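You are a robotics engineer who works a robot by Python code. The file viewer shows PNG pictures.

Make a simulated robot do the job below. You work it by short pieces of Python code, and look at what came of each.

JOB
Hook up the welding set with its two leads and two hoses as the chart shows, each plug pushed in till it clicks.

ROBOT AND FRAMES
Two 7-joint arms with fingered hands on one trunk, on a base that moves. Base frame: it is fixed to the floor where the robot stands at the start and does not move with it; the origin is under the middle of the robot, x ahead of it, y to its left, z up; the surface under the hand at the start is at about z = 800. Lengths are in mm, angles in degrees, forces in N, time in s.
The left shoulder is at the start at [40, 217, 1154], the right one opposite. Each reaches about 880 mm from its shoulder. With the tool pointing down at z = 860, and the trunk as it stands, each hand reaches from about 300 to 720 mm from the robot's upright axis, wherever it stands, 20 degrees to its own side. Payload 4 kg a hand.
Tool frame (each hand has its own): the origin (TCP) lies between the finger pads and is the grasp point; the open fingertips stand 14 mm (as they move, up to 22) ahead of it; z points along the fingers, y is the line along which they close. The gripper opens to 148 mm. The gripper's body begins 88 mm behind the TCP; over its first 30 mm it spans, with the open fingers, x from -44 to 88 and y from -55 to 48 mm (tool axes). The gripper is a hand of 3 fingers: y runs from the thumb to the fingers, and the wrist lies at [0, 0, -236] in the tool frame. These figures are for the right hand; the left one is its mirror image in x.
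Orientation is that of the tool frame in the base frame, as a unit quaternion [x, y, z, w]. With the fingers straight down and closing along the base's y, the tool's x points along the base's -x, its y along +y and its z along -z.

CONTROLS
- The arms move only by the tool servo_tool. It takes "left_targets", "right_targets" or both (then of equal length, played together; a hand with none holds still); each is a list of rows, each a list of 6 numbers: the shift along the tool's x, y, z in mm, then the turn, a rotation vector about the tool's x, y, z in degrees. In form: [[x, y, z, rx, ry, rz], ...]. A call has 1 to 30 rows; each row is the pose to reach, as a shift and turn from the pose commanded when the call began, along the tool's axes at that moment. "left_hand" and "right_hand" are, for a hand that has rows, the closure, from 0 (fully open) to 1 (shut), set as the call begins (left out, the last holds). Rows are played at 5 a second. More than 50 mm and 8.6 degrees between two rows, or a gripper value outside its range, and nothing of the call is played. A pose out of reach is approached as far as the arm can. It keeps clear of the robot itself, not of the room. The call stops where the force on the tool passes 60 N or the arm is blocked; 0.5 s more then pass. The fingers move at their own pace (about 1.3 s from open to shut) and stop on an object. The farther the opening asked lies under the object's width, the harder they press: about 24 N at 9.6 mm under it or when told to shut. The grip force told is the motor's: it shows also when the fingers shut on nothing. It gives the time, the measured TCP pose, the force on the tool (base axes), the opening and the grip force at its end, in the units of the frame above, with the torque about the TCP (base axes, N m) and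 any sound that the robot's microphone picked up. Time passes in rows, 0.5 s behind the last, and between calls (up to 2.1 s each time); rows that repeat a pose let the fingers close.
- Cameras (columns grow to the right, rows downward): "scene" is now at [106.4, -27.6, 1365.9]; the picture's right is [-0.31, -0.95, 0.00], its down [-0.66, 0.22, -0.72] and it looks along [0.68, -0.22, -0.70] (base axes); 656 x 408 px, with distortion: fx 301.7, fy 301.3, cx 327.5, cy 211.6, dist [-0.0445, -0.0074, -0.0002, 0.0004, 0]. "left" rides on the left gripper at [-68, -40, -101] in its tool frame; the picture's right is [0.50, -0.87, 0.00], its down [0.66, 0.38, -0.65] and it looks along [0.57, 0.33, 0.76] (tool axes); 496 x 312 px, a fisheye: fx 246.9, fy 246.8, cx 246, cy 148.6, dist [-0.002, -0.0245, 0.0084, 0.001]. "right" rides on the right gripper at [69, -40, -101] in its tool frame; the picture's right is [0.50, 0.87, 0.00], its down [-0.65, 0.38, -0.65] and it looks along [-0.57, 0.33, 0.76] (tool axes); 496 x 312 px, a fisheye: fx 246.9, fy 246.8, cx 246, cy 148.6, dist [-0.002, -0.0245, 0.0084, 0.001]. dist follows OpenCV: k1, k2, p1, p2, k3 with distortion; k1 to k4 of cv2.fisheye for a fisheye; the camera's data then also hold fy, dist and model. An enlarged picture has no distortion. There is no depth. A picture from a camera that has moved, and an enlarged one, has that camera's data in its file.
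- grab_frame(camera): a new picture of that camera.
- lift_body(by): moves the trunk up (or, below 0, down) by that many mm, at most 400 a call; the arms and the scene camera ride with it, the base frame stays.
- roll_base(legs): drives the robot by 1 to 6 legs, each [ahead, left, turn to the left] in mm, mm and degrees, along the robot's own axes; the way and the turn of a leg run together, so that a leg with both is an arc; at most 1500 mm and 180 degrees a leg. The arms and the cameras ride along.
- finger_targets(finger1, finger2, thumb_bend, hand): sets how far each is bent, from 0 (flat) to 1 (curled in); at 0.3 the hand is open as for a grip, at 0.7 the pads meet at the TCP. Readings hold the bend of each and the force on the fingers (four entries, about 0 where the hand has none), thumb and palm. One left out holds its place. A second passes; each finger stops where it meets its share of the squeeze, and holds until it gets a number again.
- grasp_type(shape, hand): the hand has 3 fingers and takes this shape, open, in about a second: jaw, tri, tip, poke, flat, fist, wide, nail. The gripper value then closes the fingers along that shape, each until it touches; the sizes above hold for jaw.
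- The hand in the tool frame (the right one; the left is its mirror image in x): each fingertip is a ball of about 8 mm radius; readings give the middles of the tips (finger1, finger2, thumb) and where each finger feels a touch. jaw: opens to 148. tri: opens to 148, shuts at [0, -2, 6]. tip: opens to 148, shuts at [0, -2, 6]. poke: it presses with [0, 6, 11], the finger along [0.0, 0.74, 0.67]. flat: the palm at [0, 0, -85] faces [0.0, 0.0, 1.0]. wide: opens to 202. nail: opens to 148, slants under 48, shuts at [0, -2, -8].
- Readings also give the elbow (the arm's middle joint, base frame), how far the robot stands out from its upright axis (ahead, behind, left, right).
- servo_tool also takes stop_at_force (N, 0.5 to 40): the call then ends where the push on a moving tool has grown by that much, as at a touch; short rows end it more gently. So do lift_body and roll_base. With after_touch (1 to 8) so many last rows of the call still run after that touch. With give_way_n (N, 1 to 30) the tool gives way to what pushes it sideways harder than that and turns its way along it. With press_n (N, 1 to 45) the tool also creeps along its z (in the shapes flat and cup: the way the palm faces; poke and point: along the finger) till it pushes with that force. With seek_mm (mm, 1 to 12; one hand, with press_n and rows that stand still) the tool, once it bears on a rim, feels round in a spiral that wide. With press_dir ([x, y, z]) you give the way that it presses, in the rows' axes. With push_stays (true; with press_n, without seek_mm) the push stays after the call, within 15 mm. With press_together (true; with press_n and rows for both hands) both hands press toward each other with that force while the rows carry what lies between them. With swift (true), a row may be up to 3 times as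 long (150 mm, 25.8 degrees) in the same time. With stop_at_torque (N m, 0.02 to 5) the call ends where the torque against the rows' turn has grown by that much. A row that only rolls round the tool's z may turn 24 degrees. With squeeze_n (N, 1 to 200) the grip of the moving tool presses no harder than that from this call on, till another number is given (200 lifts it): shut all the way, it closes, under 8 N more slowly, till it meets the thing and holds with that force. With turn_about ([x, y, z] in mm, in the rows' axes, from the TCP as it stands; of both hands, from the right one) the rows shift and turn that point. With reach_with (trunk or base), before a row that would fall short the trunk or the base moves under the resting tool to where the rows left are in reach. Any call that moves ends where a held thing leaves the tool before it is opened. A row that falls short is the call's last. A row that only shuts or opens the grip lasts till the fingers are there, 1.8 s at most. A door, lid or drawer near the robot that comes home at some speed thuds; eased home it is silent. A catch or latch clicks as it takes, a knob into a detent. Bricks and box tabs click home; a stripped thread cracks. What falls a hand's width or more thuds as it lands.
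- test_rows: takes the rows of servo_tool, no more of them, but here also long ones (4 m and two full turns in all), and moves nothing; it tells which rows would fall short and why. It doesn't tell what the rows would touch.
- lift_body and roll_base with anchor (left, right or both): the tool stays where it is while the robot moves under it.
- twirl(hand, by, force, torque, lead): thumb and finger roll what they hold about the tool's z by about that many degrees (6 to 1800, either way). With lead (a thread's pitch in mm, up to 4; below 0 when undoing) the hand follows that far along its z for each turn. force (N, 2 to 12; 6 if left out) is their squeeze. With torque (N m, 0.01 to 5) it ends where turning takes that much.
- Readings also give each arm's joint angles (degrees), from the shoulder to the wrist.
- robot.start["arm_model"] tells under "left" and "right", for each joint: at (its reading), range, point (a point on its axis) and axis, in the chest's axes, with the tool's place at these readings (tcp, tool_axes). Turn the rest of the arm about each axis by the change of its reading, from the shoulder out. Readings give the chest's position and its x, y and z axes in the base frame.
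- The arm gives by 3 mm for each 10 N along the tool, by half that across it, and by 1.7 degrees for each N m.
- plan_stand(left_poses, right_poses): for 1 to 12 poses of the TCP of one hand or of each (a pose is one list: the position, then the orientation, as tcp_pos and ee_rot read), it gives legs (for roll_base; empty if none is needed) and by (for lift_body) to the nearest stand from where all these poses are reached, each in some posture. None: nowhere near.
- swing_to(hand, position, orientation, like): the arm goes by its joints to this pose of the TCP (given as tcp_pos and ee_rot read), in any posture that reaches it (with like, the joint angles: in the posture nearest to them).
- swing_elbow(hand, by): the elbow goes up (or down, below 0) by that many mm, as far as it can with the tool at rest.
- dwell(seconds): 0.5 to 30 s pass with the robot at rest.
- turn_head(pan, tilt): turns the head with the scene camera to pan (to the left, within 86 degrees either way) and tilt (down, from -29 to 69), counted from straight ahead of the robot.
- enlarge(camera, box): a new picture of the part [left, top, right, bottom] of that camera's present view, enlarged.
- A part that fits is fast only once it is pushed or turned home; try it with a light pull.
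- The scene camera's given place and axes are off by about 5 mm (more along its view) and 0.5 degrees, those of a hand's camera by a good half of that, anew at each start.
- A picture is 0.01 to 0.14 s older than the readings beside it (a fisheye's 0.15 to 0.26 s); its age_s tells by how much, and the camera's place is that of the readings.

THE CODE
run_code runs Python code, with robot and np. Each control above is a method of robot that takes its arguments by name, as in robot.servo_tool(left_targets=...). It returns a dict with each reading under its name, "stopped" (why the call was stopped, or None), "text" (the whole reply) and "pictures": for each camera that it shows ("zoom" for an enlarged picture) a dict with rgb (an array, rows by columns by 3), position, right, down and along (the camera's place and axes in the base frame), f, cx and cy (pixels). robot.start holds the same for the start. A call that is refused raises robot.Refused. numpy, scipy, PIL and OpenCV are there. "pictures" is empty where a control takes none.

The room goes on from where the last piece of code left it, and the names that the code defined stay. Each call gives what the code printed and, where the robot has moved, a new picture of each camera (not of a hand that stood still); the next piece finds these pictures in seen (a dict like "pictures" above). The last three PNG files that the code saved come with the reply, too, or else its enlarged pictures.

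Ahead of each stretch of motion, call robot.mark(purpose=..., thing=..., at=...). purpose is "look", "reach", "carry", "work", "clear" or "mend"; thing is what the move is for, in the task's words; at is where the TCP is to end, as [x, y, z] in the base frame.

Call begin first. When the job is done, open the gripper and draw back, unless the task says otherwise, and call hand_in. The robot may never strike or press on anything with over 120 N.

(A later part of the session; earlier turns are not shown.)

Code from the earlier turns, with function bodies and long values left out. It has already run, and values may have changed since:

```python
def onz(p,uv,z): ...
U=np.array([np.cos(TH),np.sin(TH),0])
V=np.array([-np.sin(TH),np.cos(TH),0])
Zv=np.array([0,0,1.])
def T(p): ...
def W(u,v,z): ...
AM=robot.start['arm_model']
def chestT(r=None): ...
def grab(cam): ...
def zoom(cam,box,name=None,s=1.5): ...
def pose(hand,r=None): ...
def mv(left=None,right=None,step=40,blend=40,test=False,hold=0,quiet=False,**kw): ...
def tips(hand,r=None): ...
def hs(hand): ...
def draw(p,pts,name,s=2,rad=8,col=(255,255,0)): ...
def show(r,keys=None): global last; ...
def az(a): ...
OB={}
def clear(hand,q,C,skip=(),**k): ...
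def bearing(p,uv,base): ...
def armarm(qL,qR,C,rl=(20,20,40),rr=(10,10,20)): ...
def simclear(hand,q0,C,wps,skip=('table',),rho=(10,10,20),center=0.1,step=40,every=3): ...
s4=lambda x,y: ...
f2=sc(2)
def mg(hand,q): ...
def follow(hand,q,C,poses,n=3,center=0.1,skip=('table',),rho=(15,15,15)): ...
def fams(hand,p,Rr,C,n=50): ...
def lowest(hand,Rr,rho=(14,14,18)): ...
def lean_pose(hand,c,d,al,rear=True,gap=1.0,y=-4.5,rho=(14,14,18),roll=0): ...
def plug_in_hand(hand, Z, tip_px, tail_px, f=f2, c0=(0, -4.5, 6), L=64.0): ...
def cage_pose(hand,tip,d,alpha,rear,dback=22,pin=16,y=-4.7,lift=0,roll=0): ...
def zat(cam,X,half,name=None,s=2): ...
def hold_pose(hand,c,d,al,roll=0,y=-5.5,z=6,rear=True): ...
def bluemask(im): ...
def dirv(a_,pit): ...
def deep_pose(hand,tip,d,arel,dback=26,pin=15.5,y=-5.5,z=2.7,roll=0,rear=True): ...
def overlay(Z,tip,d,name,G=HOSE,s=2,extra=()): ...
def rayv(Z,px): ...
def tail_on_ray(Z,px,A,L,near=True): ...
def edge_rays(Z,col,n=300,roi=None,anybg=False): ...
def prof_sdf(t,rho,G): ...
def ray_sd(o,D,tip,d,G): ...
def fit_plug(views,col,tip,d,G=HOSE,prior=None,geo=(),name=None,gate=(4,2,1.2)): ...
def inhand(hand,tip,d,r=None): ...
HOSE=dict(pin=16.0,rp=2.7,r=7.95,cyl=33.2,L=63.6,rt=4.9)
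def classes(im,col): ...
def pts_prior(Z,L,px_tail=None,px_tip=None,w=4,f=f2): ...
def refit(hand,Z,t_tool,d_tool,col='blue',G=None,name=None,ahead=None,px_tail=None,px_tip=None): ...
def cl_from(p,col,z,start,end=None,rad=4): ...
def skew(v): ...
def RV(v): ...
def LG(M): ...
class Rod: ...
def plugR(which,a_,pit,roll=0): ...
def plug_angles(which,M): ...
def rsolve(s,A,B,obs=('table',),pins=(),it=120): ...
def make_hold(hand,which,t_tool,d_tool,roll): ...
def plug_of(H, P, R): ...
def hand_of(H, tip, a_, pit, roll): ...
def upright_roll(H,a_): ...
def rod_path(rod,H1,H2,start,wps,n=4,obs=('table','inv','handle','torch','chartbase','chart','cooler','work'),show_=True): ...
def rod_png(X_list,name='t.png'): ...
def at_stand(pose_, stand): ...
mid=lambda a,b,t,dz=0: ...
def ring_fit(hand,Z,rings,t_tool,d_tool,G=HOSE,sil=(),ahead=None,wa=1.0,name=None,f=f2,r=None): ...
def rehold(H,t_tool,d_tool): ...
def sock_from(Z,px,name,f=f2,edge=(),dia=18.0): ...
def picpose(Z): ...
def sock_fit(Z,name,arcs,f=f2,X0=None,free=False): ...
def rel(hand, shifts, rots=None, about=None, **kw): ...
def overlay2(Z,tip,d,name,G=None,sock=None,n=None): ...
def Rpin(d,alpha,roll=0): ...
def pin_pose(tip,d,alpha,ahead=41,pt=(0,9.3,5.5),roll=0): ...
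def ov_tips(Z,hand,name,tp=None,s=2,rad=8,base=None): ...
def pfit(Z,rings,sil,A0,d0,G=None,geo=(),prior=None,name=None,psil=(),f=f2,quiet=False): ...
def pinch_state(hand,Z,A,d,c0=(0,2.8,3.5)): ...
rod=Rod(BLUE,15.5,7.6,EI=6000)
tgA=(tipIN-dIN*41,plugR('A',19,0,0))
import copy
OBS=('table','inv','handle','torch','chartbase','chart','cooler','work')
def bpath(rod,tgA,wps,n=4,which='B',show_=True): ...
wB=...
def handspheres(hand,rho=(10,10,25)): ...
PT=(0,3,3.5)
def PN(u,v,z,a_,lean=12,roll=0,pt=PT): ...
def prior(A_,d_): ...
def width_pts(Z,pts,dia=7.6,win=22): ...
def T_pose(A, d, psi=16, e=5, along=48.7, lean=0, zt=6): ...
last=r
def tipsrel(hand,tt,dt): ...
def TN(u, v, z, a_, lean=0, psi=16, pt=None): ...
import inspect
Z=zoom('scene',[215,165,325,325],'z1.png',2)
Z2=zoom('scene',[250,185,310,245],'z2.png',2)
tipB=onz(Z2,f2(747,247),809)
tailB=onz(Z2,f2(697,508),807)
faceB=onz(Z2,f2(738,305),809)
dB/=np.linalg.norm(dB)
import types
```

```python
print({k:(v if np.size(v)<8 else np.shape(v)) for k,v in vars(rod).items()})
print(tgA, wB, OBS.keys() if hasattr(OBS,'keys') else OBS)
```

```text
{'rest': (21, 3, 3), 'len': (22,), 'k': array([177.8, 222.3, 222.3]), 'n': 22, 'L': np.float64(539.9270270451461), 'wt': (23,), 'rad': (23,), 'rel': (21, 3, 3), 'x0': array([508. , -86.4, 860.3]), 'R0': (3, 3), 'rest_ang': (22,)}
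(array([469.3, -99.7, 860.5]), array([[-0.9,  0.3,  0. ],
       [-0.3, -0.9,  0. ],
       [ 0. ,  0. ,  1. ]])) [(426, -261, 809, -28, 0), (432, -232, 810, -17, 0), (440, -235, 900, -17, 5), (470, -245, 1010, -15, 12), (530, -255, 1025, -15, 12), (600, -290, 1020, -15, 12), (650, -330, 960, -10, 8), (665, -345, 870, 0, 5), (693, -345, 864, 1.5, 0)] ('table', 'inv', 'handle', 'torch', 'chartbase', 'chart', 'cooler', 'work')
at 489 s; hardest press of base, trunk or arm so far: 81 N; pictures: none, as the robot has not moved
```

```python
X,Rs=rod.fk(); print(X.round()[::3], X[-1])
r0,XS=bpath(rod,tgA,[(426,-261,809,-28,0),(481,-169,809,11,0)],n=5)
S=grab('scene')
draw(Z,[W(*x) for x in XS[-1]],'m1.png',2,rad=3)
def natural(rod,wps,n=3):
    rod=copy.deepcopy(rod); prev=np.array(wps[0],float); out=[]
    for w in wps[1:]:
        w=np.array(w,float)
        for t in np.arange(1,n+1)/n:
            E,wr,cont,X=rod.solve(tgA,(prev*(1-t)+w*t,None),obs=OBS)
        d=X[-1]-X[-2]; d/=np.linalg.norm(d); e=X[-2]-X[-4]; e/=np.linalg.norm(e)
        print(w,'az %.0f pitch %.0f'%(np.degrees(np.arctan2(d[1],d[0])),np.degrees(np.arcsin(d[2]))),'hose az %.0f pitch %.0f'%(np.degrees(np.arctan2(e[1],e[0])),np.degrees(np.arcsin(e[2]))),'f',wr['B'][0].round(1),'zmax',X[:,2].max().round(),sorted({c[0] for c in cont})); prev=w; out.append(X)
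    return rod,out
r1,XN=natural(r0,[(481,-169,809),(475,-203,809),(470,-210,860),(465,-215,940),(478,-224,1020),(530,-243,1046),(596,-283,1036),(636,-300,975),(650,-300,900),(655,-300,850),(662,-345,862),(693,-345,862)])
```

```text
[[ 508.  -86.  860.]
 [ 395. -113.  852.]
 [ 318.  -99.  831.]
 [ 243.  -80.  807.]
 [ 200. -130.  791.]
 [ 261. -180.  801.]
 [ 335. -213.  807.]
 [ 407. -250.  809.]] [ 462.  -281.6  808.8]
[ 481. -169.  809.   11.    0.] m(roll,pitch,yaw) [ 0. -1. -6.] f [-0.1  0.  -0.2] other 28.0 umin [ 208. -172.  796.] ['table', 'torch']
[ 475. -203.  809.] az -4 pitch 0 hose az -2 pitch 0 f [ 0.   0.  -0.2] zmax 860.0 ['table', 'torch']
[ 470. -210.  860.] az -6 pitch 17 hose az -4 pitch 17 f [-0.   0.  -0.2] zmax 872.0 ['table', 'torch']
[ 465. -215.  940.] az 1 pitch 39 hose az 4 pitch 39 f [-0.2  0.  -0.4] zmax 965.0 ['table', 'torch']
[ 478. -224. 1020.] az 9 pitch 46 hose az 12 pitch 45 f [-0.3  0.  -0.5] zmax 1049.0 ['torch']
[ 530. -243. 1046.] az 2 pitch 35 hose az 5 pitch 35 f [-0.4  0.  -0.5] zmax 1069.0 ['inv', 'torch']
[ 596. -283. 1036.] az -9 pitch 21 hose az -6 pitch 20 f [-0.5  0.1 -0.5] zmax 1050.0 ['inv', 'torch']
[ 636. -300.  975.] az -12 pitch 7 hose az -10 pitch 5 f [-0.6  0.2 -0.3] zmax 991.0 ['inv', 'torch']
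[ 650. -300.  900.] az -11 pitch -4 hose az -10 pitch -7 f [-0.6  0.2 -0.2] zmax 972.0 ['inv', 'torch']
[ 655. -300.  850.] az -11 pitch -11 hose az -10 pitch -14 f [-0.6  0.2 -0.1] zmax 956.0 ['inv', 'torch']
[ 662. -345.  862.] az -24 pitch -9 hose az -23 pitch -12 f [-0.6  0.4 -0.2] zmax 968.0 ['inv', 'torch']
[ 693. -345.  862.] az -38 pitch -21 hose az -28 pitch -20 f [-1.9  0.1 -0.2] zmax 985.0 ['cooler', 'inv', 'torch']
at 489 s; hardest press of base, trunk or arm so far: 81 N; pictures: m1.png
```

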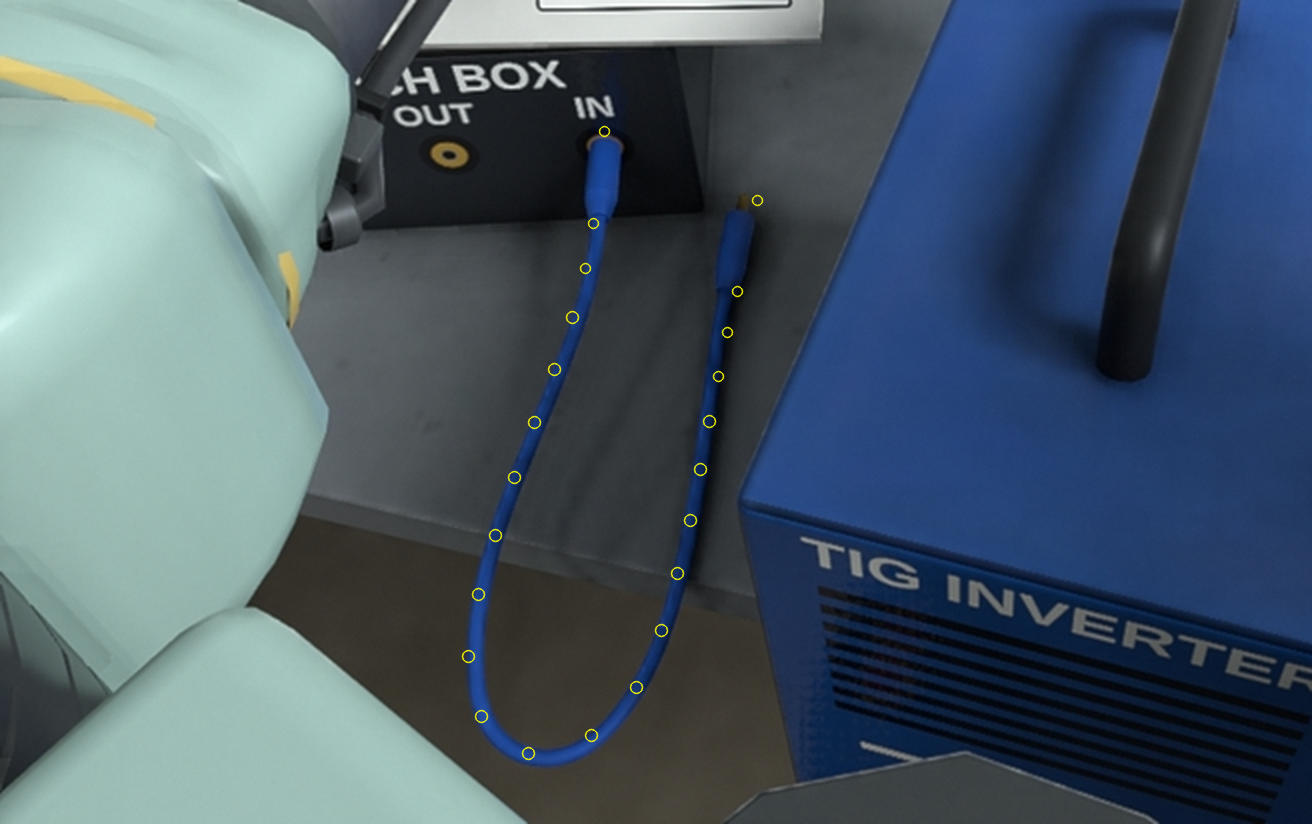

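```python
r1,XN=natural(r0,[(481,-169,809),(475,-203,809),(465,-215,940),(478,-224,1020),(530,-243,1046),(596,-283,1036),(636,-300,975),(650,-300,900),(655,-300,850),(662,-345,862)])
r2,XC=bpath(r1,tgA,[(662,-345,862,-24,-9),(668,-345,862,0,0),(680,-345,862,1.5,0),(693,-345,862,1.5,0)])
rod_png([XN[3],XN[4],XN[5],XN[-1],XC[1]],'t.png')
# low branch
r3,XL=natural(r0,[(481,-169,809),(475,-203,809),(465,-215,940),(478,-224,1020),(530,-243,1046),(596,-270,1036),(640,-260,975),(660,-250,900),(660,-250,830),(662,-300,830),(662,-345,862)])
r4,XC2=bpath(r3,tgA,[(662,-345,862,-24,-9),(668,-345,862,0,0),(680,-345,862,1.5,0),(693,-345,862,1.5,0)])
rod_png([XL[6],XL[7],XL[8],XL[-1],XC2[1]],'t2.png')
```

```text
[ 475. -203.  809.] az -4 pitch 0 hose az -2 pitch 0 f [ 0.   0.  -0.2] zmax 860.0 ['table', 'torch']
[ 465. -215.  940.] az 1 pitch 39 hose az 4 pitch 39 f [-0.2  0.  -0.4] zmax 965.0 ['table', 'torch']
[ 478. -224. 1020.] az 9 pitch 46 hose az 12 pitch 45 f [-0.3  0.  -0.5] zmax 1049.0 ['torch']
[ 530. -243. 1046.] az 2 pitch 35 hose az 5 pitch 35 f [-0.4  0.  -0.5] zmax 1069.0 ['inv', 'torch']
[ 596. -283. 1036.] az -9 pitch 21 hose az -6 pitch 20 f [-0.5  0.1 -0.5] zmax 1050.0 ['inv', 'torch']
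[ 636. -300.  975.] az -12 pitch 7 hose az -10 pitch 5 f [-0.6  0.2 -0.3] zmax 991.0 ['inv', 'torch']
[ 650. -300.  900.] az -11 pitch -4 hose az -10 pitch -7 f [-0.6  0.2 -0.2] zmax 972.0 ['inv', 'torch']
[ 655. -300.  850.] az -11 pitch -11 hose az -10 pitch -14 f [-0.6  0.2 -0.1] zmax 956.0 ['inv', 'torch']
[ 662. -345.  862.] az -24 pitch -9 hose az -23 pitch -12 f [-0.6  0.4 -0.2] zmax 968.0 ['inv', 'torch']
[ 668. -345.  862.    0.    0.] m(roll,pitch,yaw) [-20.  26. -84.] f [-0.6  1.1 -0. ] other 45.0 umin [ 357. -222.  904.] ['inv', 'torch']
[ 680.  -345.   862.     1.5    0. ] m(roll,pitch,yaw) [-21.  28. -81.] f [-1.6  1.  -0. ] other 51.0 umin [ 365. -203.  892.] ['cooler', 'inv', 'torch']
[ 693.  -345.   862.     1.5    0. ] m(roll,pitch,yaw) [-22.  29. -75.] f [-4.2  0.8 -0.1] other 58.0 umin [ 371. -206.  895.] ['cooler', 'inv', 'torch']
[ 475. -203.  809.] az -4 pitch 0 hose az -2 pitch 0 f [ 0.   0.  -0.2] zmax 860.0 ['table', 'torch']
[ 465. -215.  940.] az 1 pitch 39 hose az 4 pitch 39 f [-0.2  0.  -0.4] zmax 965.0 ['table', 'torch']
[ 478. -224. 1020.] az 9 pitch 46 hose az 12 pitch 45 f [-0.3  0.  -0.5] zmax 1049.0 ['torch']
[ 530. -243. 1046.] az 2 pitch 35 hose az 5 pitch 35 f [-0.4  0.  -0.5] zmax 1069.0 ['inv', 'torch']
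[ 596. -270. 1036.] az -5 pitch 22 hose az -3 pitch 20 f [-0.5  0.1 -0.5] zmax 1051.0 ['inv', 'torch']
[ 640. -260.  975.] az -3 pitch 8 hose az -1 pitch 6 f [-0.6  0.1 -0.3] zmax 985.0 ['inv', 'torch']
[ 660. -250.  900.] az -0 pitch -5 hose az 2 pitch -7 f [-0.6  0.1 -0.2] zmax 972.0 ['inv', 'torch']
[ 660. -250.  830.] az -5 pitch 4 hose az -3 pitch 4 f [-0.8  0.2 -0.2] zmax 861.0 ['inv', 'table', 'torch']
[ 662. -300.  830.] az -17 pitch 1 hose az -14 pitch 2 f [-0.8  0.3 -0.2] zmax 861.0 ['inv', 'table', 'torch']
[ 662. -345.  862.] az -26 pitch 2 hose az -25 pitch 5 f [-0.6  0.4 -0.2] zmax 870.0 ['inv', 'table', 'torch']
[ 668. -345.  862.    0.    0.] m(roll,pitch,yaw) [ 15. -20. -85.] f [-0.8  1.2 -0.3] other 18.0 umin [ 341. -214.  842.] ['inv', 'table', 'torch']
[ 680.  -345.   862.     1.5    0. ] m(roll,pitch,yaw) [ 17. -20. -82.] f [-1.6  1.  -0.3] other 23.0 umin [ 347. -219.  845.] ['cooler', 'inv', 'table', 'torch']
[ 693.  -345.   862.     1.5    0. ] m(roll,pitch,yaw) [ 19. -18. -71.] f [-3.7  0.6 -0.2] other 28.0 umin [ 354. -198.  857.] ['cooler', 'inv', 'table', 'torch']
at 489 s; hardest press of base, trunk or arm so far: 81 N; pictures: t.png, t2.png
```

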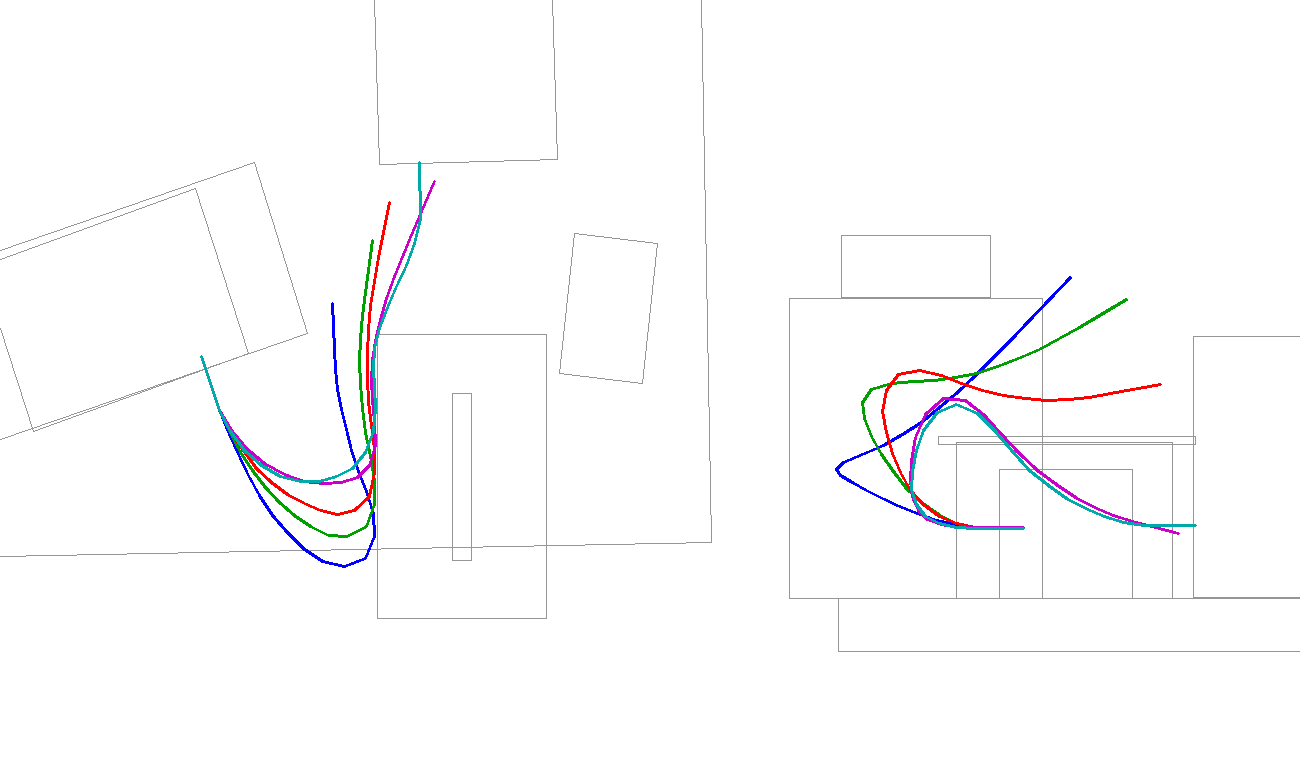

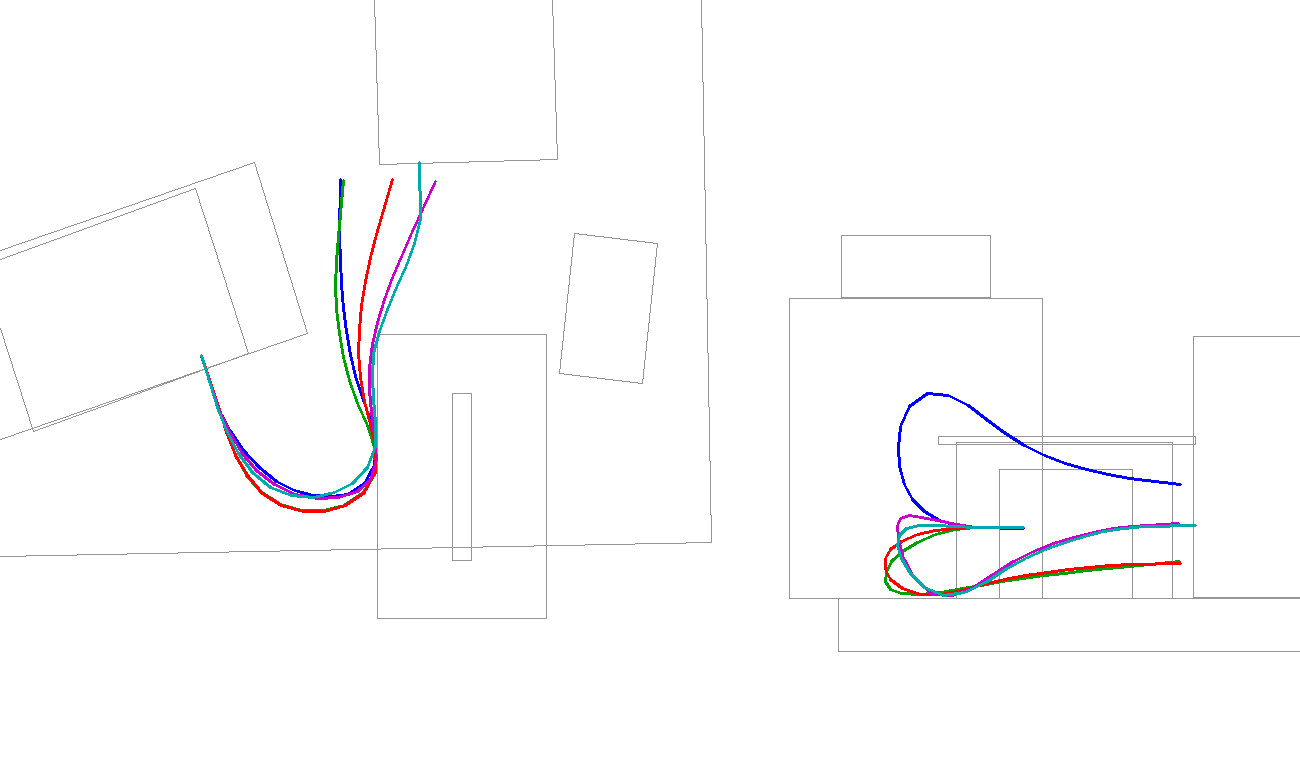

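```python
C=chestT(last); q0=np.array(last['left_joint angles'])
out=[PN(650,-333,905,-8,14),PN(636,-316,975,-10),PN(596,-283,1036,-14),PN(530,-243,1046,-16),PN(478,-220,1020,-18),PN(455,-195,900,-14)]
print('OUT'); q1=simclear('left',q0,C,out,rho=(14,14,32),every=2)
print('DOWN'); q2=simclear('left',q1,C,[PN(462,-172,850,-10),PN(466,-168,810,-6),PN(466,-185,810,0)],rho=(23,23,100),every=1,step=20)
carry=[PN(462,-200,860,-20,22),PN(462,-212,940,-20,36),PN(475,-222,1020,-18,42),PN(525,-243,1046,-18,36),PN(590,-283,1036,-20,27),PN(632,-305,975,-22,17),PN(645,-330,900,-18,12),PN(650,-345,863,-10,12),PN(690,-345,863,-8,22)]
print('CARRY'); q3=simclear('left',q2,C,carry,rho=(14,14,68),every=1)
print(AM['left']['range'])
```

```text
OUT
0 tcp [ 650. -333.  904.] err 0 q [  90.   35. -113.   62.  108.  -70.   62.] mg 34 elb [ 382. -168. 1223.] [(29, 'inv', 'cam'), (39, 'cooler', 'finger')]
2 tcp [ 631. -315.  972.] err 0 q [  97.   41. -112.   70.  116.  -78.   61.] mg 35 elb [ 372. -131. 1264.] [(16, 'inv', 'cam'), (57, 'cooler', 'finger')]
4 tcp [ 595. -285. 1028.] err 0 q [ 106.   49. -113.   83.  119.  -85.   63.] mg 34 elb [ 349.  -81. 1296.] [(14, 'inv', 'finger'), (52, 'chart', 'finger')]
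6 tcp [ 535. -248. 1044.] err 0 q [ 112.   60. -114.   99.  118.  -88.   68.] mg 33 elb [ 311.  -21. 1303.] [(15, 'inv', 'finger'), (41, 'chart', 'finger')]
8 tcp [ 479. -219. 1014.] err 0 q [ 112.   69. -116.  113.  111.  -87.   72.] mg 31 elb [ 275.   24. 1282.] [(22, 'inv', 'finger'), (58, 'chart', 'finger')]
10 tcp [ 460. -203.  945.] err 0 q [ 103.   72. -118.  116.   99.  -78.   73.] mg 28 elb [ 266.   35. 1254.] [(23, 'inv', 'cam'), (36, 'chart', 'finger')]
12 tcp [ 451. -194.  903.] err 0 q [  97.   73. -119.  116.   91.  -72.   75.] mg 28 elb [ 265.   37. 1238.] [(24, 'chart', 'finger'), (25, 'chartbase', 'finger')]
worst (14, 'inv', 'finger', 4)
DOWN
0 tcp [ 453. -190.  895.] err 0 q [  95.   73. -119.  115.   90.  -71.   75.] mg 28 elb [ 265.   37. 1234.] [(17, 'chart', 'finger'), (18, 'chartbase', 'finger')]
1 tcp [ 455. -183.  878.] err 0 q [  93.   73. -119.  113.   88.  -69.   75.] mg 28 elb [ 265.   36. 1228.] [(15, 'torch', 'finger'), (16, 'chartbase', 'finger')]
2 tcp [ 457. -177.  861.] err 0 q [  90.   72. -119.  111.   85.  -66.   75.] mg 28 elb [ 267.   34. 1222.] [(12, 'torch', 'finger'), (22, 'chartbase', 'finger')]
3 tcp [ 459. -173.  843.] err 0 q [  87.   71. -119.  109.   83.  -63.   76.] mg 28 elb [ 271.   31. 1215.] [(9, 'torch', 'finger'), (26, 'chart', 'finger')]
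4 tcp [ 461. -173.  825.] err 0 q [  84.   70. -119.  107.   80.  -61.   80.] mg 28 elb [ 277.   24. 1207.] [(9, 'torch', 'finger'), (27, 'chartbase', 'finger')]
5 tcp [ 462. -178.  813.] err 0 q [  82.   68. -119.  106.   78.  -61.   85.] mg 28 elb [ 284.   16. 1201.] [(12, 'torch', 'finger'), (32, 'inv', 'cam')]
6 tcp [ 462. -185.  813.] err 0 q [  82.   67. -118.  106.   78.  -62.   89.] mg 29 elb [ 289.   11. 1199.] [(15, 'torch', 'finger'), (22, 'inv', 'cam')]
worst (9, 'torch', 'finger', 3)
CARRY
0 tcp [ 462. -187.  822.] err 0 q [  83.   68. -118.  109.   76.  -62.   87.] mg 29 elb [ 283.   17. 1202.] [(19, 'torch', 'finger'), (24, 'inv', 'cam')]
1 tcp [ 460. -192.  839.] err 0 q [  84.   71. -117.  113.   72.  -61.   83.] mg 30 elb [ 271.   30. 1207.] [(21, 'torch', 'finger'), (30, 'inv', 'cam')]
2 tcp [ 459. -198.  861.] err 0 q [  85.   74. -116.  117.   68.  -59.   78.] mg 27 elb [ 256.   44. 1212.] [(24, 'torch', 'finger'), (30, 'chartbase', 'finger')]
3 tcp [ 458. -204.  899.] err 0 q [  87.   79. -115.  124.   62.  -60.   79.] mg 20 elb [ 234.   61. 1219.] [(28, 'chart', 'finger'), (29, 'chartbase', 'finger')]
4 tcp [ 459. -210.  938.] err 0 q [  89.   82. -112.  130.   58.  -63.   83.] mg 14 elb [ 217.   72. 1224.] [(33, 'inv', 'cam'), (40, 'chart', 'finger')]
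5 tcp [ 464. -215.  977.] err 0 q [  92.   84. -110.  134.   60.  -66.   85.] mg 10 elb [ 208.   78. 1229.] [(28, 'inv', 'cam'), (52, 'chart', 'finger')]
6 tcp [ 476. -222. 1014.] err 0 q [  97.   83. -107.  134.   67.  -71.   84.] mg 10 elb [ 213.   75. 1236.] [(24, 'inv', 'cam'), (62, 'chart', 'finger')]
7 tcp [ 505. -235. 1037.] err 0 q [ 100.   78. -105.  127.   77.  -74.   81.] mg 17 elb [ 240.   57. 1248.] [(25, 'inv', 'finger'), (55, 'chart', 'finger')]
8 tcp [ 540. -254. 1043.] err 0 q [ 102.   71. -104.  117.   87.  -75.   75.] mg 27 elb [ 274.   27. 1260.] [(11, 'inv', 'finger'), (46, 'chart', 'finger')]
9 tcp [ 573. -273. 1036.] err 0 q [ 102.   63. -105.  105.   94.  -75.   68.] mg 39 elb [ 307.   -8. 1268.] [(31, 'inv', 'finger'), (40, 'chart', 'finger')]
10 tcp [ 602. -290. 1015.] err 0 q [  99.   56. -105.   92.  101.  -75.   60.] mg 42 elb [ 334.  -47. 1266.] [(22, 'inv', 'finger'), (50, 'handle', 'cam')]
11 tcp [ 622. -302.  982.] err 0 q [  96.   49. -105.   81.  106.  -75.   53.] mg 42 elb [ 354.  -83. 1254.] [(5, 'inv', 'cam'), (54, 'chart', 'finger')]
12 tcp [ 634. -314.  947.] err 0 q [  91.   44. -106.   71.  109.  -75.   50.] mg 41 elb [ 369. -117. 1236.] [(0, 'inv', 'cam'), (49, 'cooler', 'finger')]
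13 tcp [ 640. -327.  910.] err 0 q [  87.   39. -106.   64.  110.  -73.   49.] mg 41 elb [ 377. -147. 1215.] [(12, 'inv', 'cam'), (41, 'cooler', 'finger')]
14 tcp [ 651. -341.  875.] err 0 q [  84.   34. -106.   56.  108.  -69.   53.] mg 41 elb [ 381. -176. 1193.] [(28, 'inv', 'cam'), (34, 'cooler', 'finger')]
15 tcp [ 674. -344.  865.] err 0 q [  82.   33. -107.   54.  102.  -63.   55.] mg 40 elb [ 382. -185. 1184.] [(18, 'cooler', 'finger'), (25, 'inv', 'fore')]
16 tcp [ 686. -344.  865.] err 0 q [  82.   32. -107.   53.   98.  -59.   56.] mg 40 elb [ 381. -186. 1182.] [(8, 'cooler', 'finger'), (22, 'inv', 'fore')]
worst (0, 'inv', 'cam', 12)
[[-66.0, 170.0], [-23.0, 147.0], [-147.0, 147.0], [2.0, 144.0], [-164.0, 164.0], [-164.0, 164.0], [-172.0, 172.0]]
at 489 s; hardest press of base, trunk or arm so far: 81 N; pictures: none, as the robot has not moved
```

```python
robot.mark(purpose='mend',thing='blue hose plug',at=[float(x) for x in PN(455,-195,890,-10)[0]])
out=[PN(652,-333,905,-8,14),PN(640,-316,975,-10),PN(596,-283,1038,-14),PN(530,-243,1046,-16),PN(478,-220,1020,-18),PN(452,-195,890,-10)]
r=mv(left=out,step=45,quiet=True); show(r)
if not r['stopped']:
    r=robot.finger_targets(finger1=0.62,finger2=0.62,thumb_bend=0.0,hand='left'); show(r); hs('left')
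    Zl=zoom('left',[150,40,330,190],'z1.png',2)
```

```text
left at [ 448.1 -196.   891.4] err [-0.3 -1.7 -1.4] deg 0.2 elbow [ 265.7   28.8 1237.2] q [94.7, 72.3, -119.6, 117.2, 87.5, -71.8, 81.7]
t 492.1 stopped: None | base [ -90. -431.] -19.5 | L [ 448.1 -196.   891.4] F [-0.6 -0.3 -0.1] | R [ 287.7 -735.1 1197.2] F [-0.3 -0.3 -0.6]
t 493.5 stopped: None | base [ -90. -431.] -19.5 | L [ 448.2 -196.1  891.8] F [-0.2 -0.6 -0.3] | R [ 287.6 -735.  1197.3] F [ 0.6  0.1 -0.1]
   left w 91.8 F 0.1 bend [0.62, 0.62, 0.37] ff [0.0, 0.0, 0.1, 0.0, 0.1, 0.1] tips [[-18.8, 11.3, 5.5], [20.0, 11.4, 6.2], [0.0, -92.6, -3.2]] force [-0.2 -0.6 -0.3] tq [0.0, -0.03, -0.01]
at 493 s; hardest press of base, trunk or arm so far: 81 N; pictures: scene, left, z1.png
```

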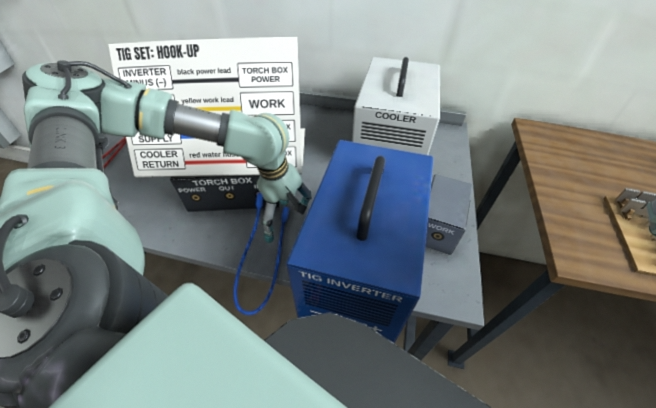

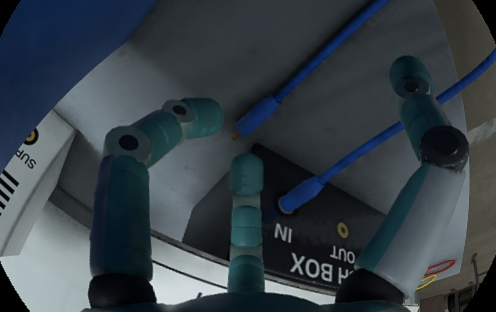

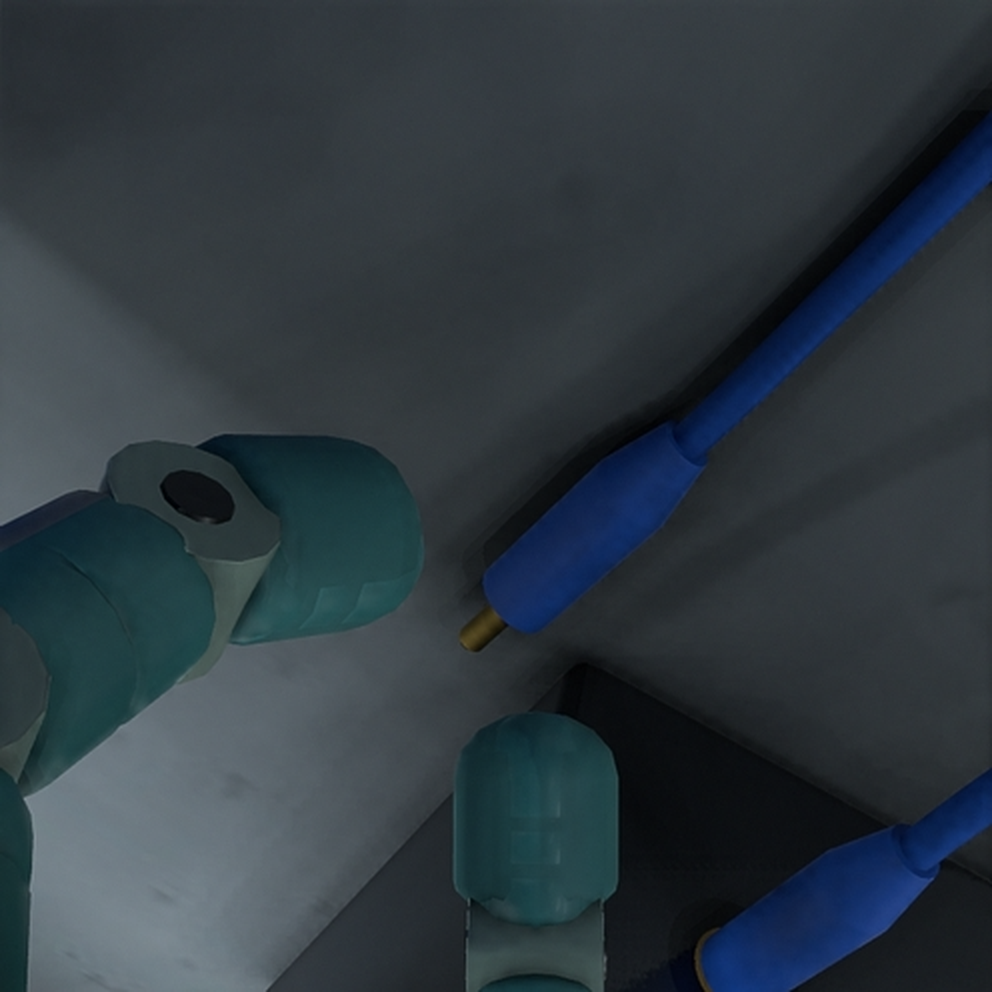

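```python
Zl=zoom('left',[220,90,300,150],'z1.png',2)
print(Zl['rgb'].shape)
r=robot.grab_frame(camera='left'); print(r['text'][:900])
```

```text
(496, 496, 3)
taken
at 493 s; hardest press of base, trunk or arm so far: 81 N; pictures: z1.png
```

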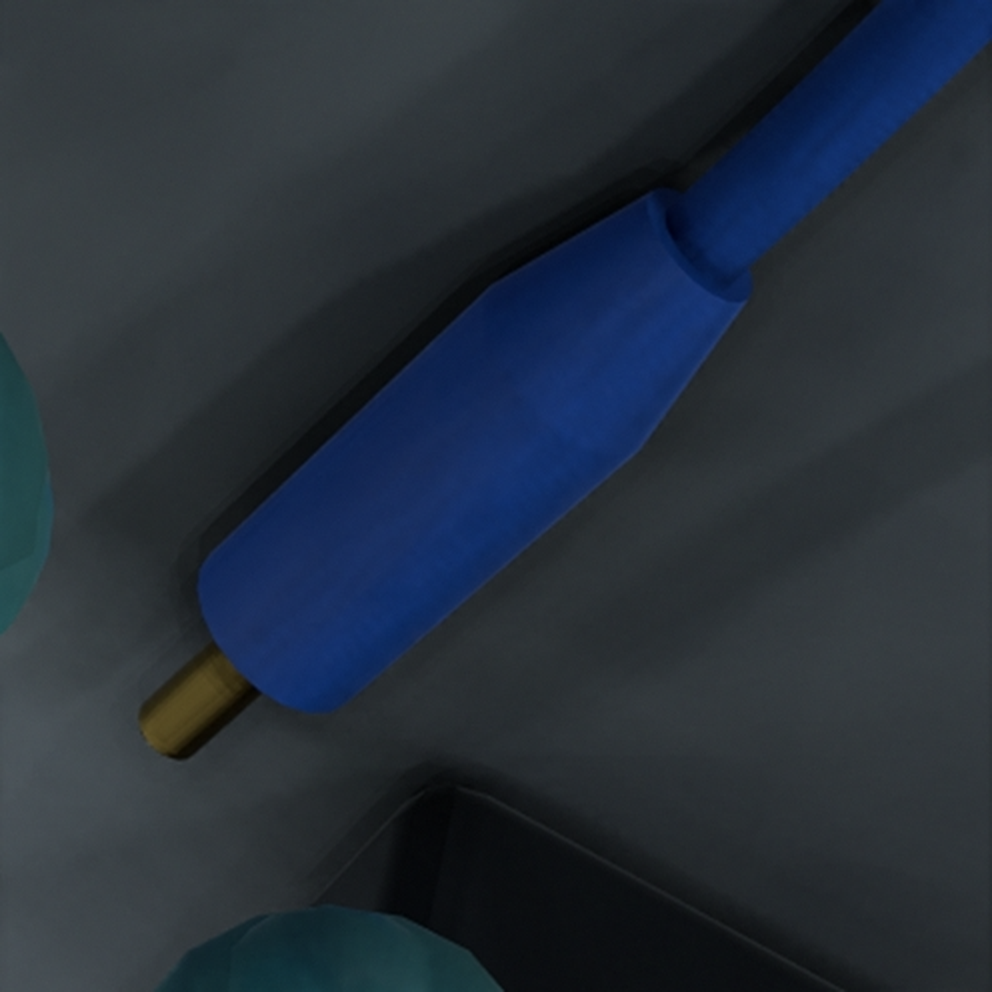

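```python
A,d,g=pfit(Zl,{'tail':[(648,200),(662,240),(695,282),(735,302)],'cone':[(487,291),(637,453)],'face':[(198,595),(215,643),(260,693),(315,713)],'tip':[(139,722),(155,747),(178,759)]},[(420,357),(260,512),(560,520),(380,675)],W(521,-152,809),az(11),name='z2.png')
A,d,g=pfit(Zl,{'tail':[(648,200),(662,240),(695,282),(735,302)],'cone':[(487,291),(637,453)],'face':[(198,595),(215,643),(260,693),(315,713)],'tip':[(139,722),(155,747),(178,759)]},[(420,357),(260,512),(560,520),(380,675)],W(521,-152,809),az(11),prior=lambda A,d:[d[2]*100],name='z2.png')
print('corner',T(onz(Zl,f2(440,785),801)),T(onz(Zl,f2(840,988),801)))
Zw=zoom('left',[200,0,400,200],'z3.png',2)
```

```text
pfit rms 0.10 tip [ 521.5 -156.3  813.3] az 10.1 pitch 5.5 {}
pfit rms 0.38 tip [ 514.9 -160.4  819.7] az 12.0 pitch 0.2 {}
corner [ 515.  -127.5  801. ] [499.4 -88.3 801. ]
at 493 s; hardest press of base, trunk or arm so far: 81 N; pictures: z2.png, z3.png
```

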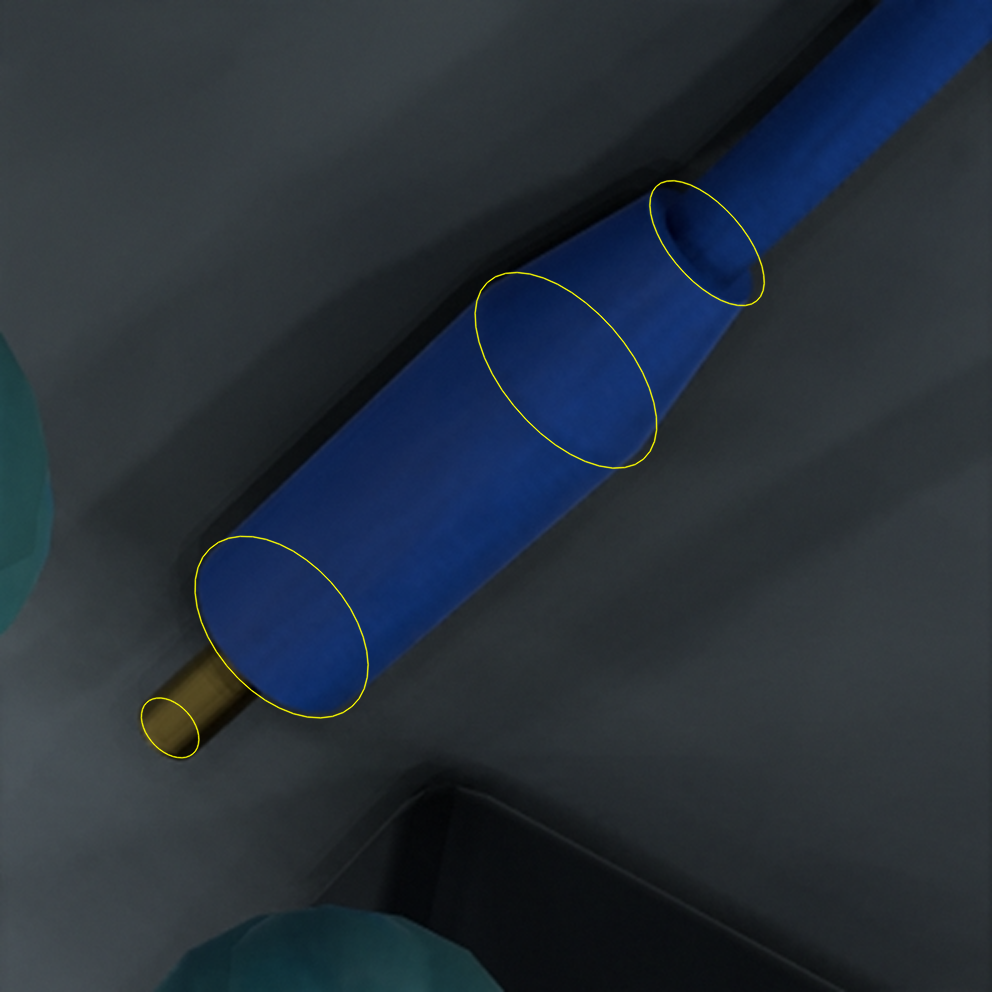

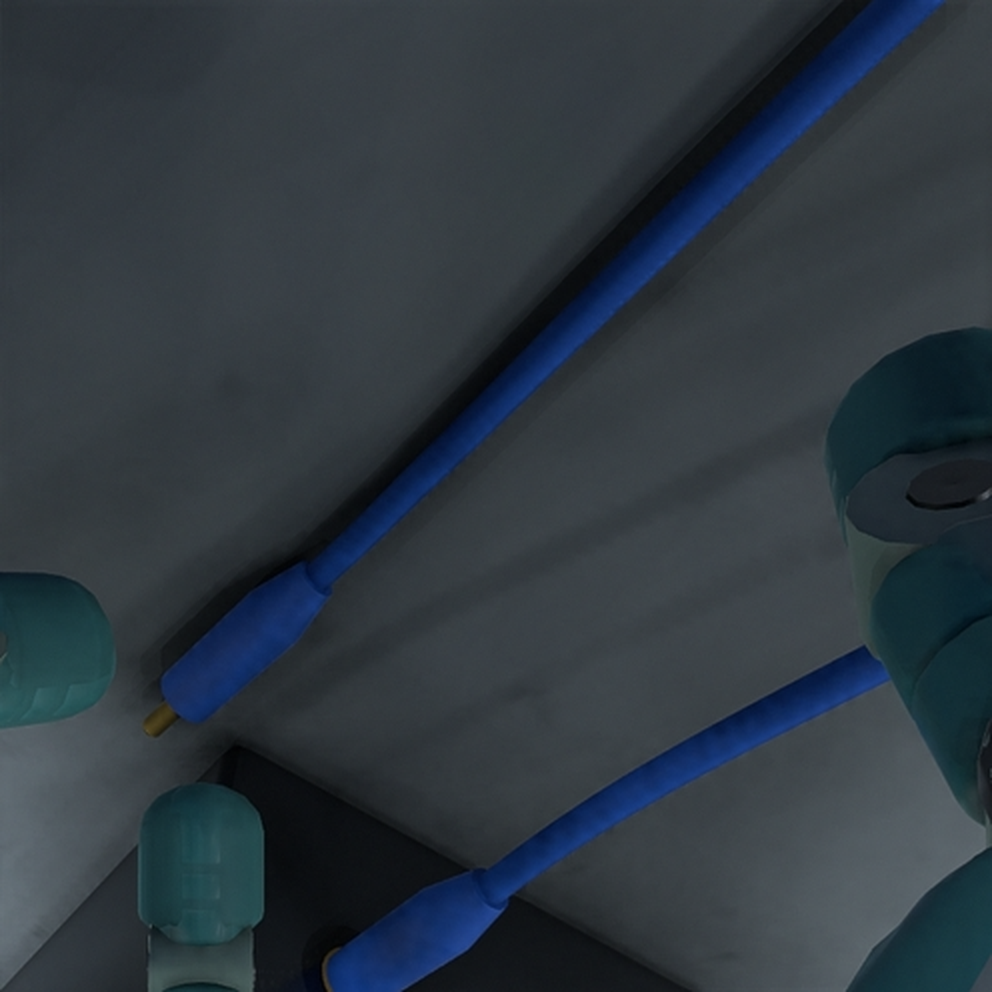

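```python
A,d,g=pfit(Zl,{'tail':[(648,200),(662,240),(695,282),(735,302)],'cone':[(487,291),(637,453)],'face':[(198,595),(215,643),(260,693),(315,713)],'tip':[(139,722),(155,747),(178,759)]},[(420,357),(260,512),(560,520),(380,675)],W(521,-152,809),az(11))
pc=A-d*55; print(T(pc))
PK=lambda dz,a_,lean,dv=0,du=0:pin_pose(pc+Zv*dz+V*dv+U*du,az(a_),lean,ahead=0,pt=(0,7.5,6))
robot.mark(purpose='reach',thing='blue hose plug',at=[float(x) for x in PK(2,0,12)[0]])
r=mv(left=[PK(45,-5,12,-8,-4),PK(20,-2,12,-2)],step=20,hold=1,quiet=True); show(r); hs('left')
print(T(tips('left')))
Zl=zoom('left',[175,80,305,190],'z1.png',2)
```

```text
pfit rms 0.10 tip [ 521.5 -156.3  813.3] az 10.1 pitch 5.5 {}
[ 467.6 -165.9  808. ]
left at [ 458.9 -165.9  833.3] err [-0.1  1.8  1. ] deg 0.2 elbow [ 268.7   28.2 1214.9] q [86.1, 71.3, -120.0, 109.1, 80.0, -62.2, 83.9]
t 495.1 stopped: None | base [ -90. -431.] -19.5 | L [ 458.9 -165.9  833.3] F [-0.2 -0.2  0.5] | R [ 287.5 -735.1 1197.3] F [ 0.1 -0.3 -0.3]
   left w 118.4 F 0.0 bend [0.62, 0.62, 0.12] ff [0.1, 0.1, 0.0, 0.0, 0.0, 0.0] tips [[-18.8, 11.3, 5.5], [20.0, 11.4, 6.2], [-0.5, -118.2, -19.8]] force [-0.2 -0.2  0.5] tq [0.02, 0.0, -0.01]
[[ 470.5  472.1  339.2]
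 [-185.1 -146.3 -162.2]
 [ 274.8 -256.7  828. ]]
at 495 s; hardest press of base, trunk or arm so far: 81 N; pictures: scene, left, z1.png
```

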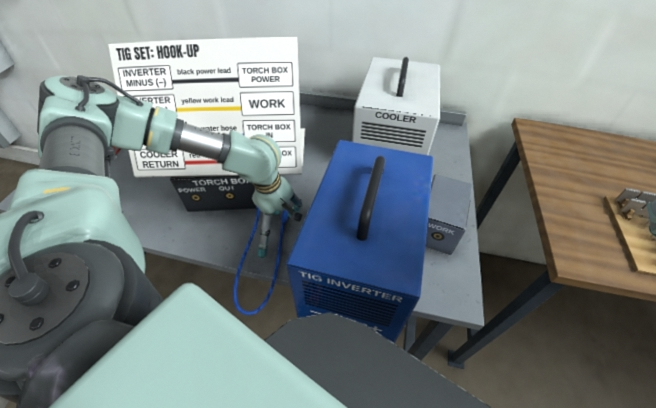

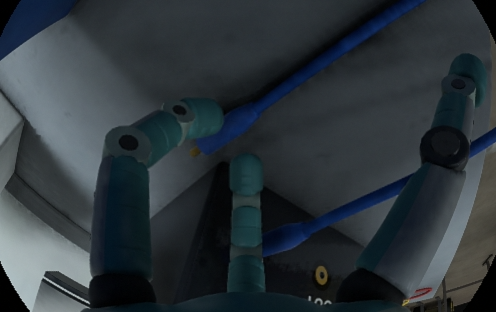

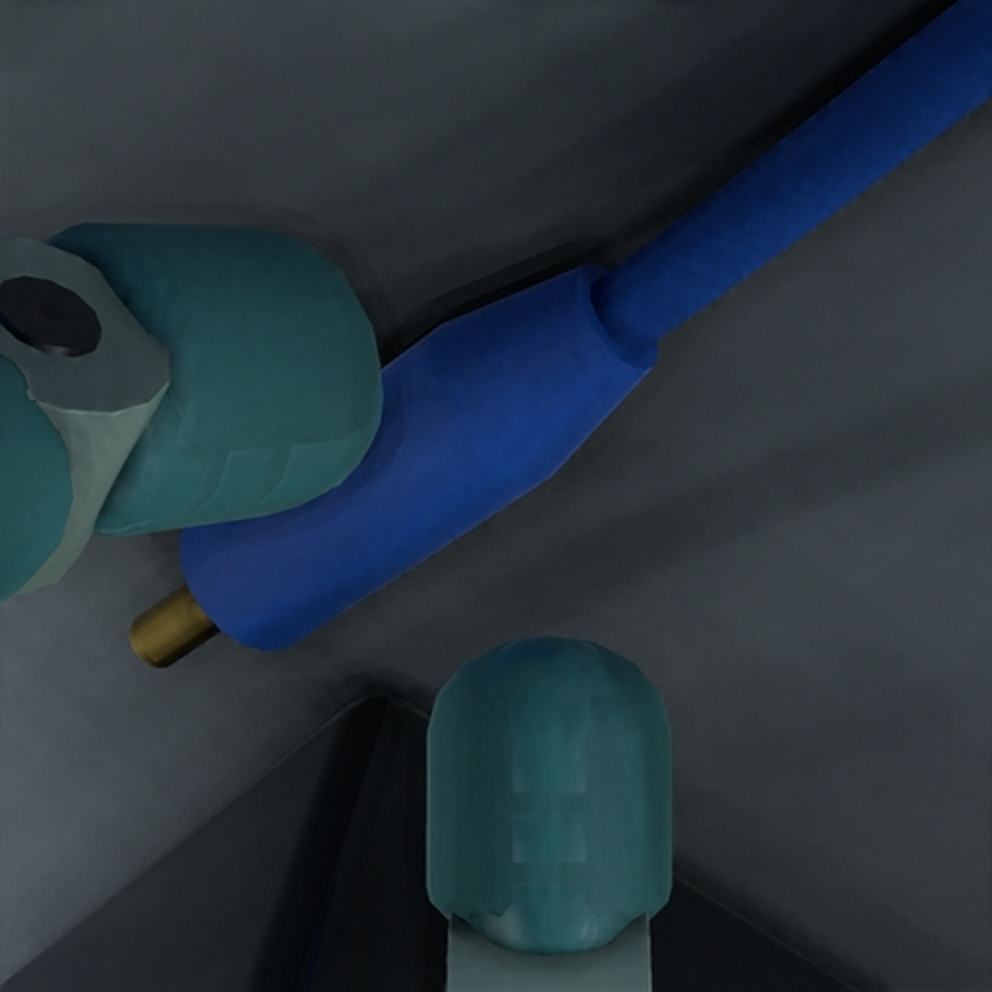

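```python
A2,d2,g=pfit(Zl,{'tail':[(579,278),(584,310),(612,352),(645,369)],'cone':[(438,327),(553,474)],'face':[(183,560),(200,607),(235,640),(270,651)],'tip':[(130,632),(140,657),(160,668)]},[(400,358),(500,509),(330,620)],A,d,name='z2.png')
tt,dt,s_,pvt=pinch_state('left',Zl,A2,d2,c0=(0,7.5,6))
print([T(t) for t in tips('left')]); print(T(A2-d2*55))
P_,R_=pose('left',picpose(Zl)); print(T(P_), T(pose('left')[0]))
```

```text
pfit rms 0.08 tip [ 521.  -155.4  813.2] az 10.0 pitch 5.8 {}
  in hand: tip [13.3 54.  31.4] a_rel 5.8 yaw 12.0 ahead 50.6 pivot [ 2.7  4.8 26.3]
[array([ 470.5, -185.1,  830.4]), array([ 472.1, -146.3,  829.5]), array([ 339.2, -162.2,  828. ])]
[ 467.1 -164.8  807.7]
[ 461.2 -166.3  832.9] [ 458.9 -165.9  833.3]
at 495 s; hardest press of base, trunk or arm so far: 81 N; pictures: z2.png
```

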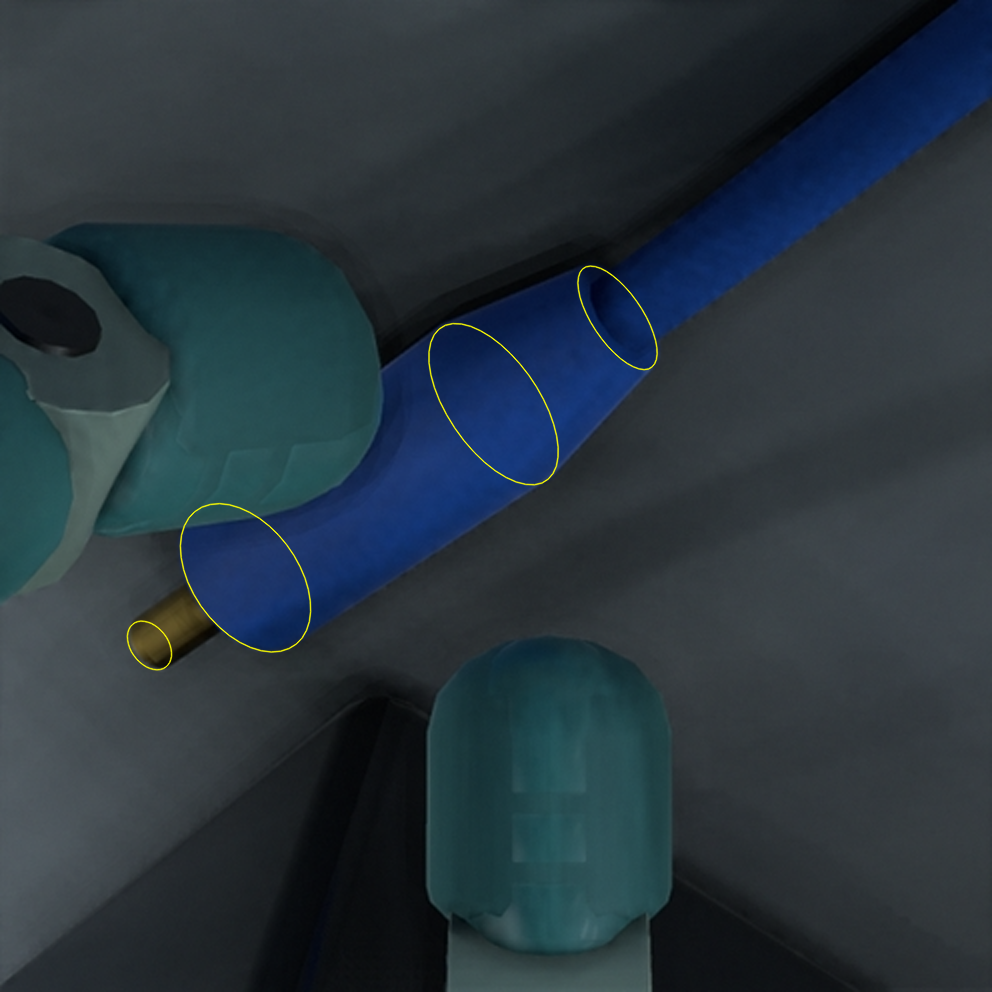

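```python
P,R=pose('left')
pcw=P+R.apply(tt-dt*55)      # the cone point, by the hand's own camera
ab=P+R.apply([0,7.5,6])
dlt=pcw-ab+Zv*1.8; print(T(dlt))
lf_=np.cross(Zv,az(-2))
r=rel('left',[dlt*f for f in (.3,.55,.75,.9,1,1)],rots=[lf_*2*f for f in (.4,.8,1,1,1,1)],about=ab,stop_at_force=2)
print([T(t) for t in tips('left')])
if not r['stopped']:
    r=robot.finger_targets(finger1=0.69,finger2=0.69,hand='left'); show(r); hs('left'); print([T(t) for t in tips('left')])
Zl=zoom('left',[175,80,305,190],'z1.png',2)
```

```text
[ -2.6   1.8 -19.1]
moved [ -2.6   2.1 -18.4] | None | heard None | F [-0.3 -0.3  0.1]
   left w 117.8 F 0.0 bend [0.62, 0.62, 0.13] ff [0.1, 0.0, 0.1, 0.0, 0.1, 0.1] tips [[-18.8, 11.3, 5.5], [20.0, 11.4, 6.2], [-0.5, -118.2, -19.8]] force [-0.3 -0.3  0.1] tq [0.0, -0.01, 0.01]
[array([ 467.8, -183. ,  811.6]), array([ 469.4, -144.2,  810.8]), array([ 336.6, -159.8,  812.8])]
t 498.1 stopped: None | base [ -90. -431.] -19.5 | L [ 458.3 -163.8  818.5] F [0.6 0.9 8.9] | R [ 287.2 -735.6 1197.4] F [-0.4 -0.3  0.4]
   left w 107.4 F 12.4 bend [0.69, 0.64, 0.12] ff [8.0, 16.4, 0.0, 0.0, 0.0, 0.0] tips [[-8.8, 2.5, 7.0], [15.5, 7.3, 10.3], [-0.5, -116.8, -17.4]] force [0.6 0.9 8.9] tq [0.15, -0.09, 0.01]
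[array([ 461.7, -172.7,  812.1]), array([ 467.8, -148.6,  809.6]), array([ 340.3, -160.2,  814.9])]
at 500 s; hardest press of base, trunk or arm so far: 81 N; pictures: scene, left, z1.png
```

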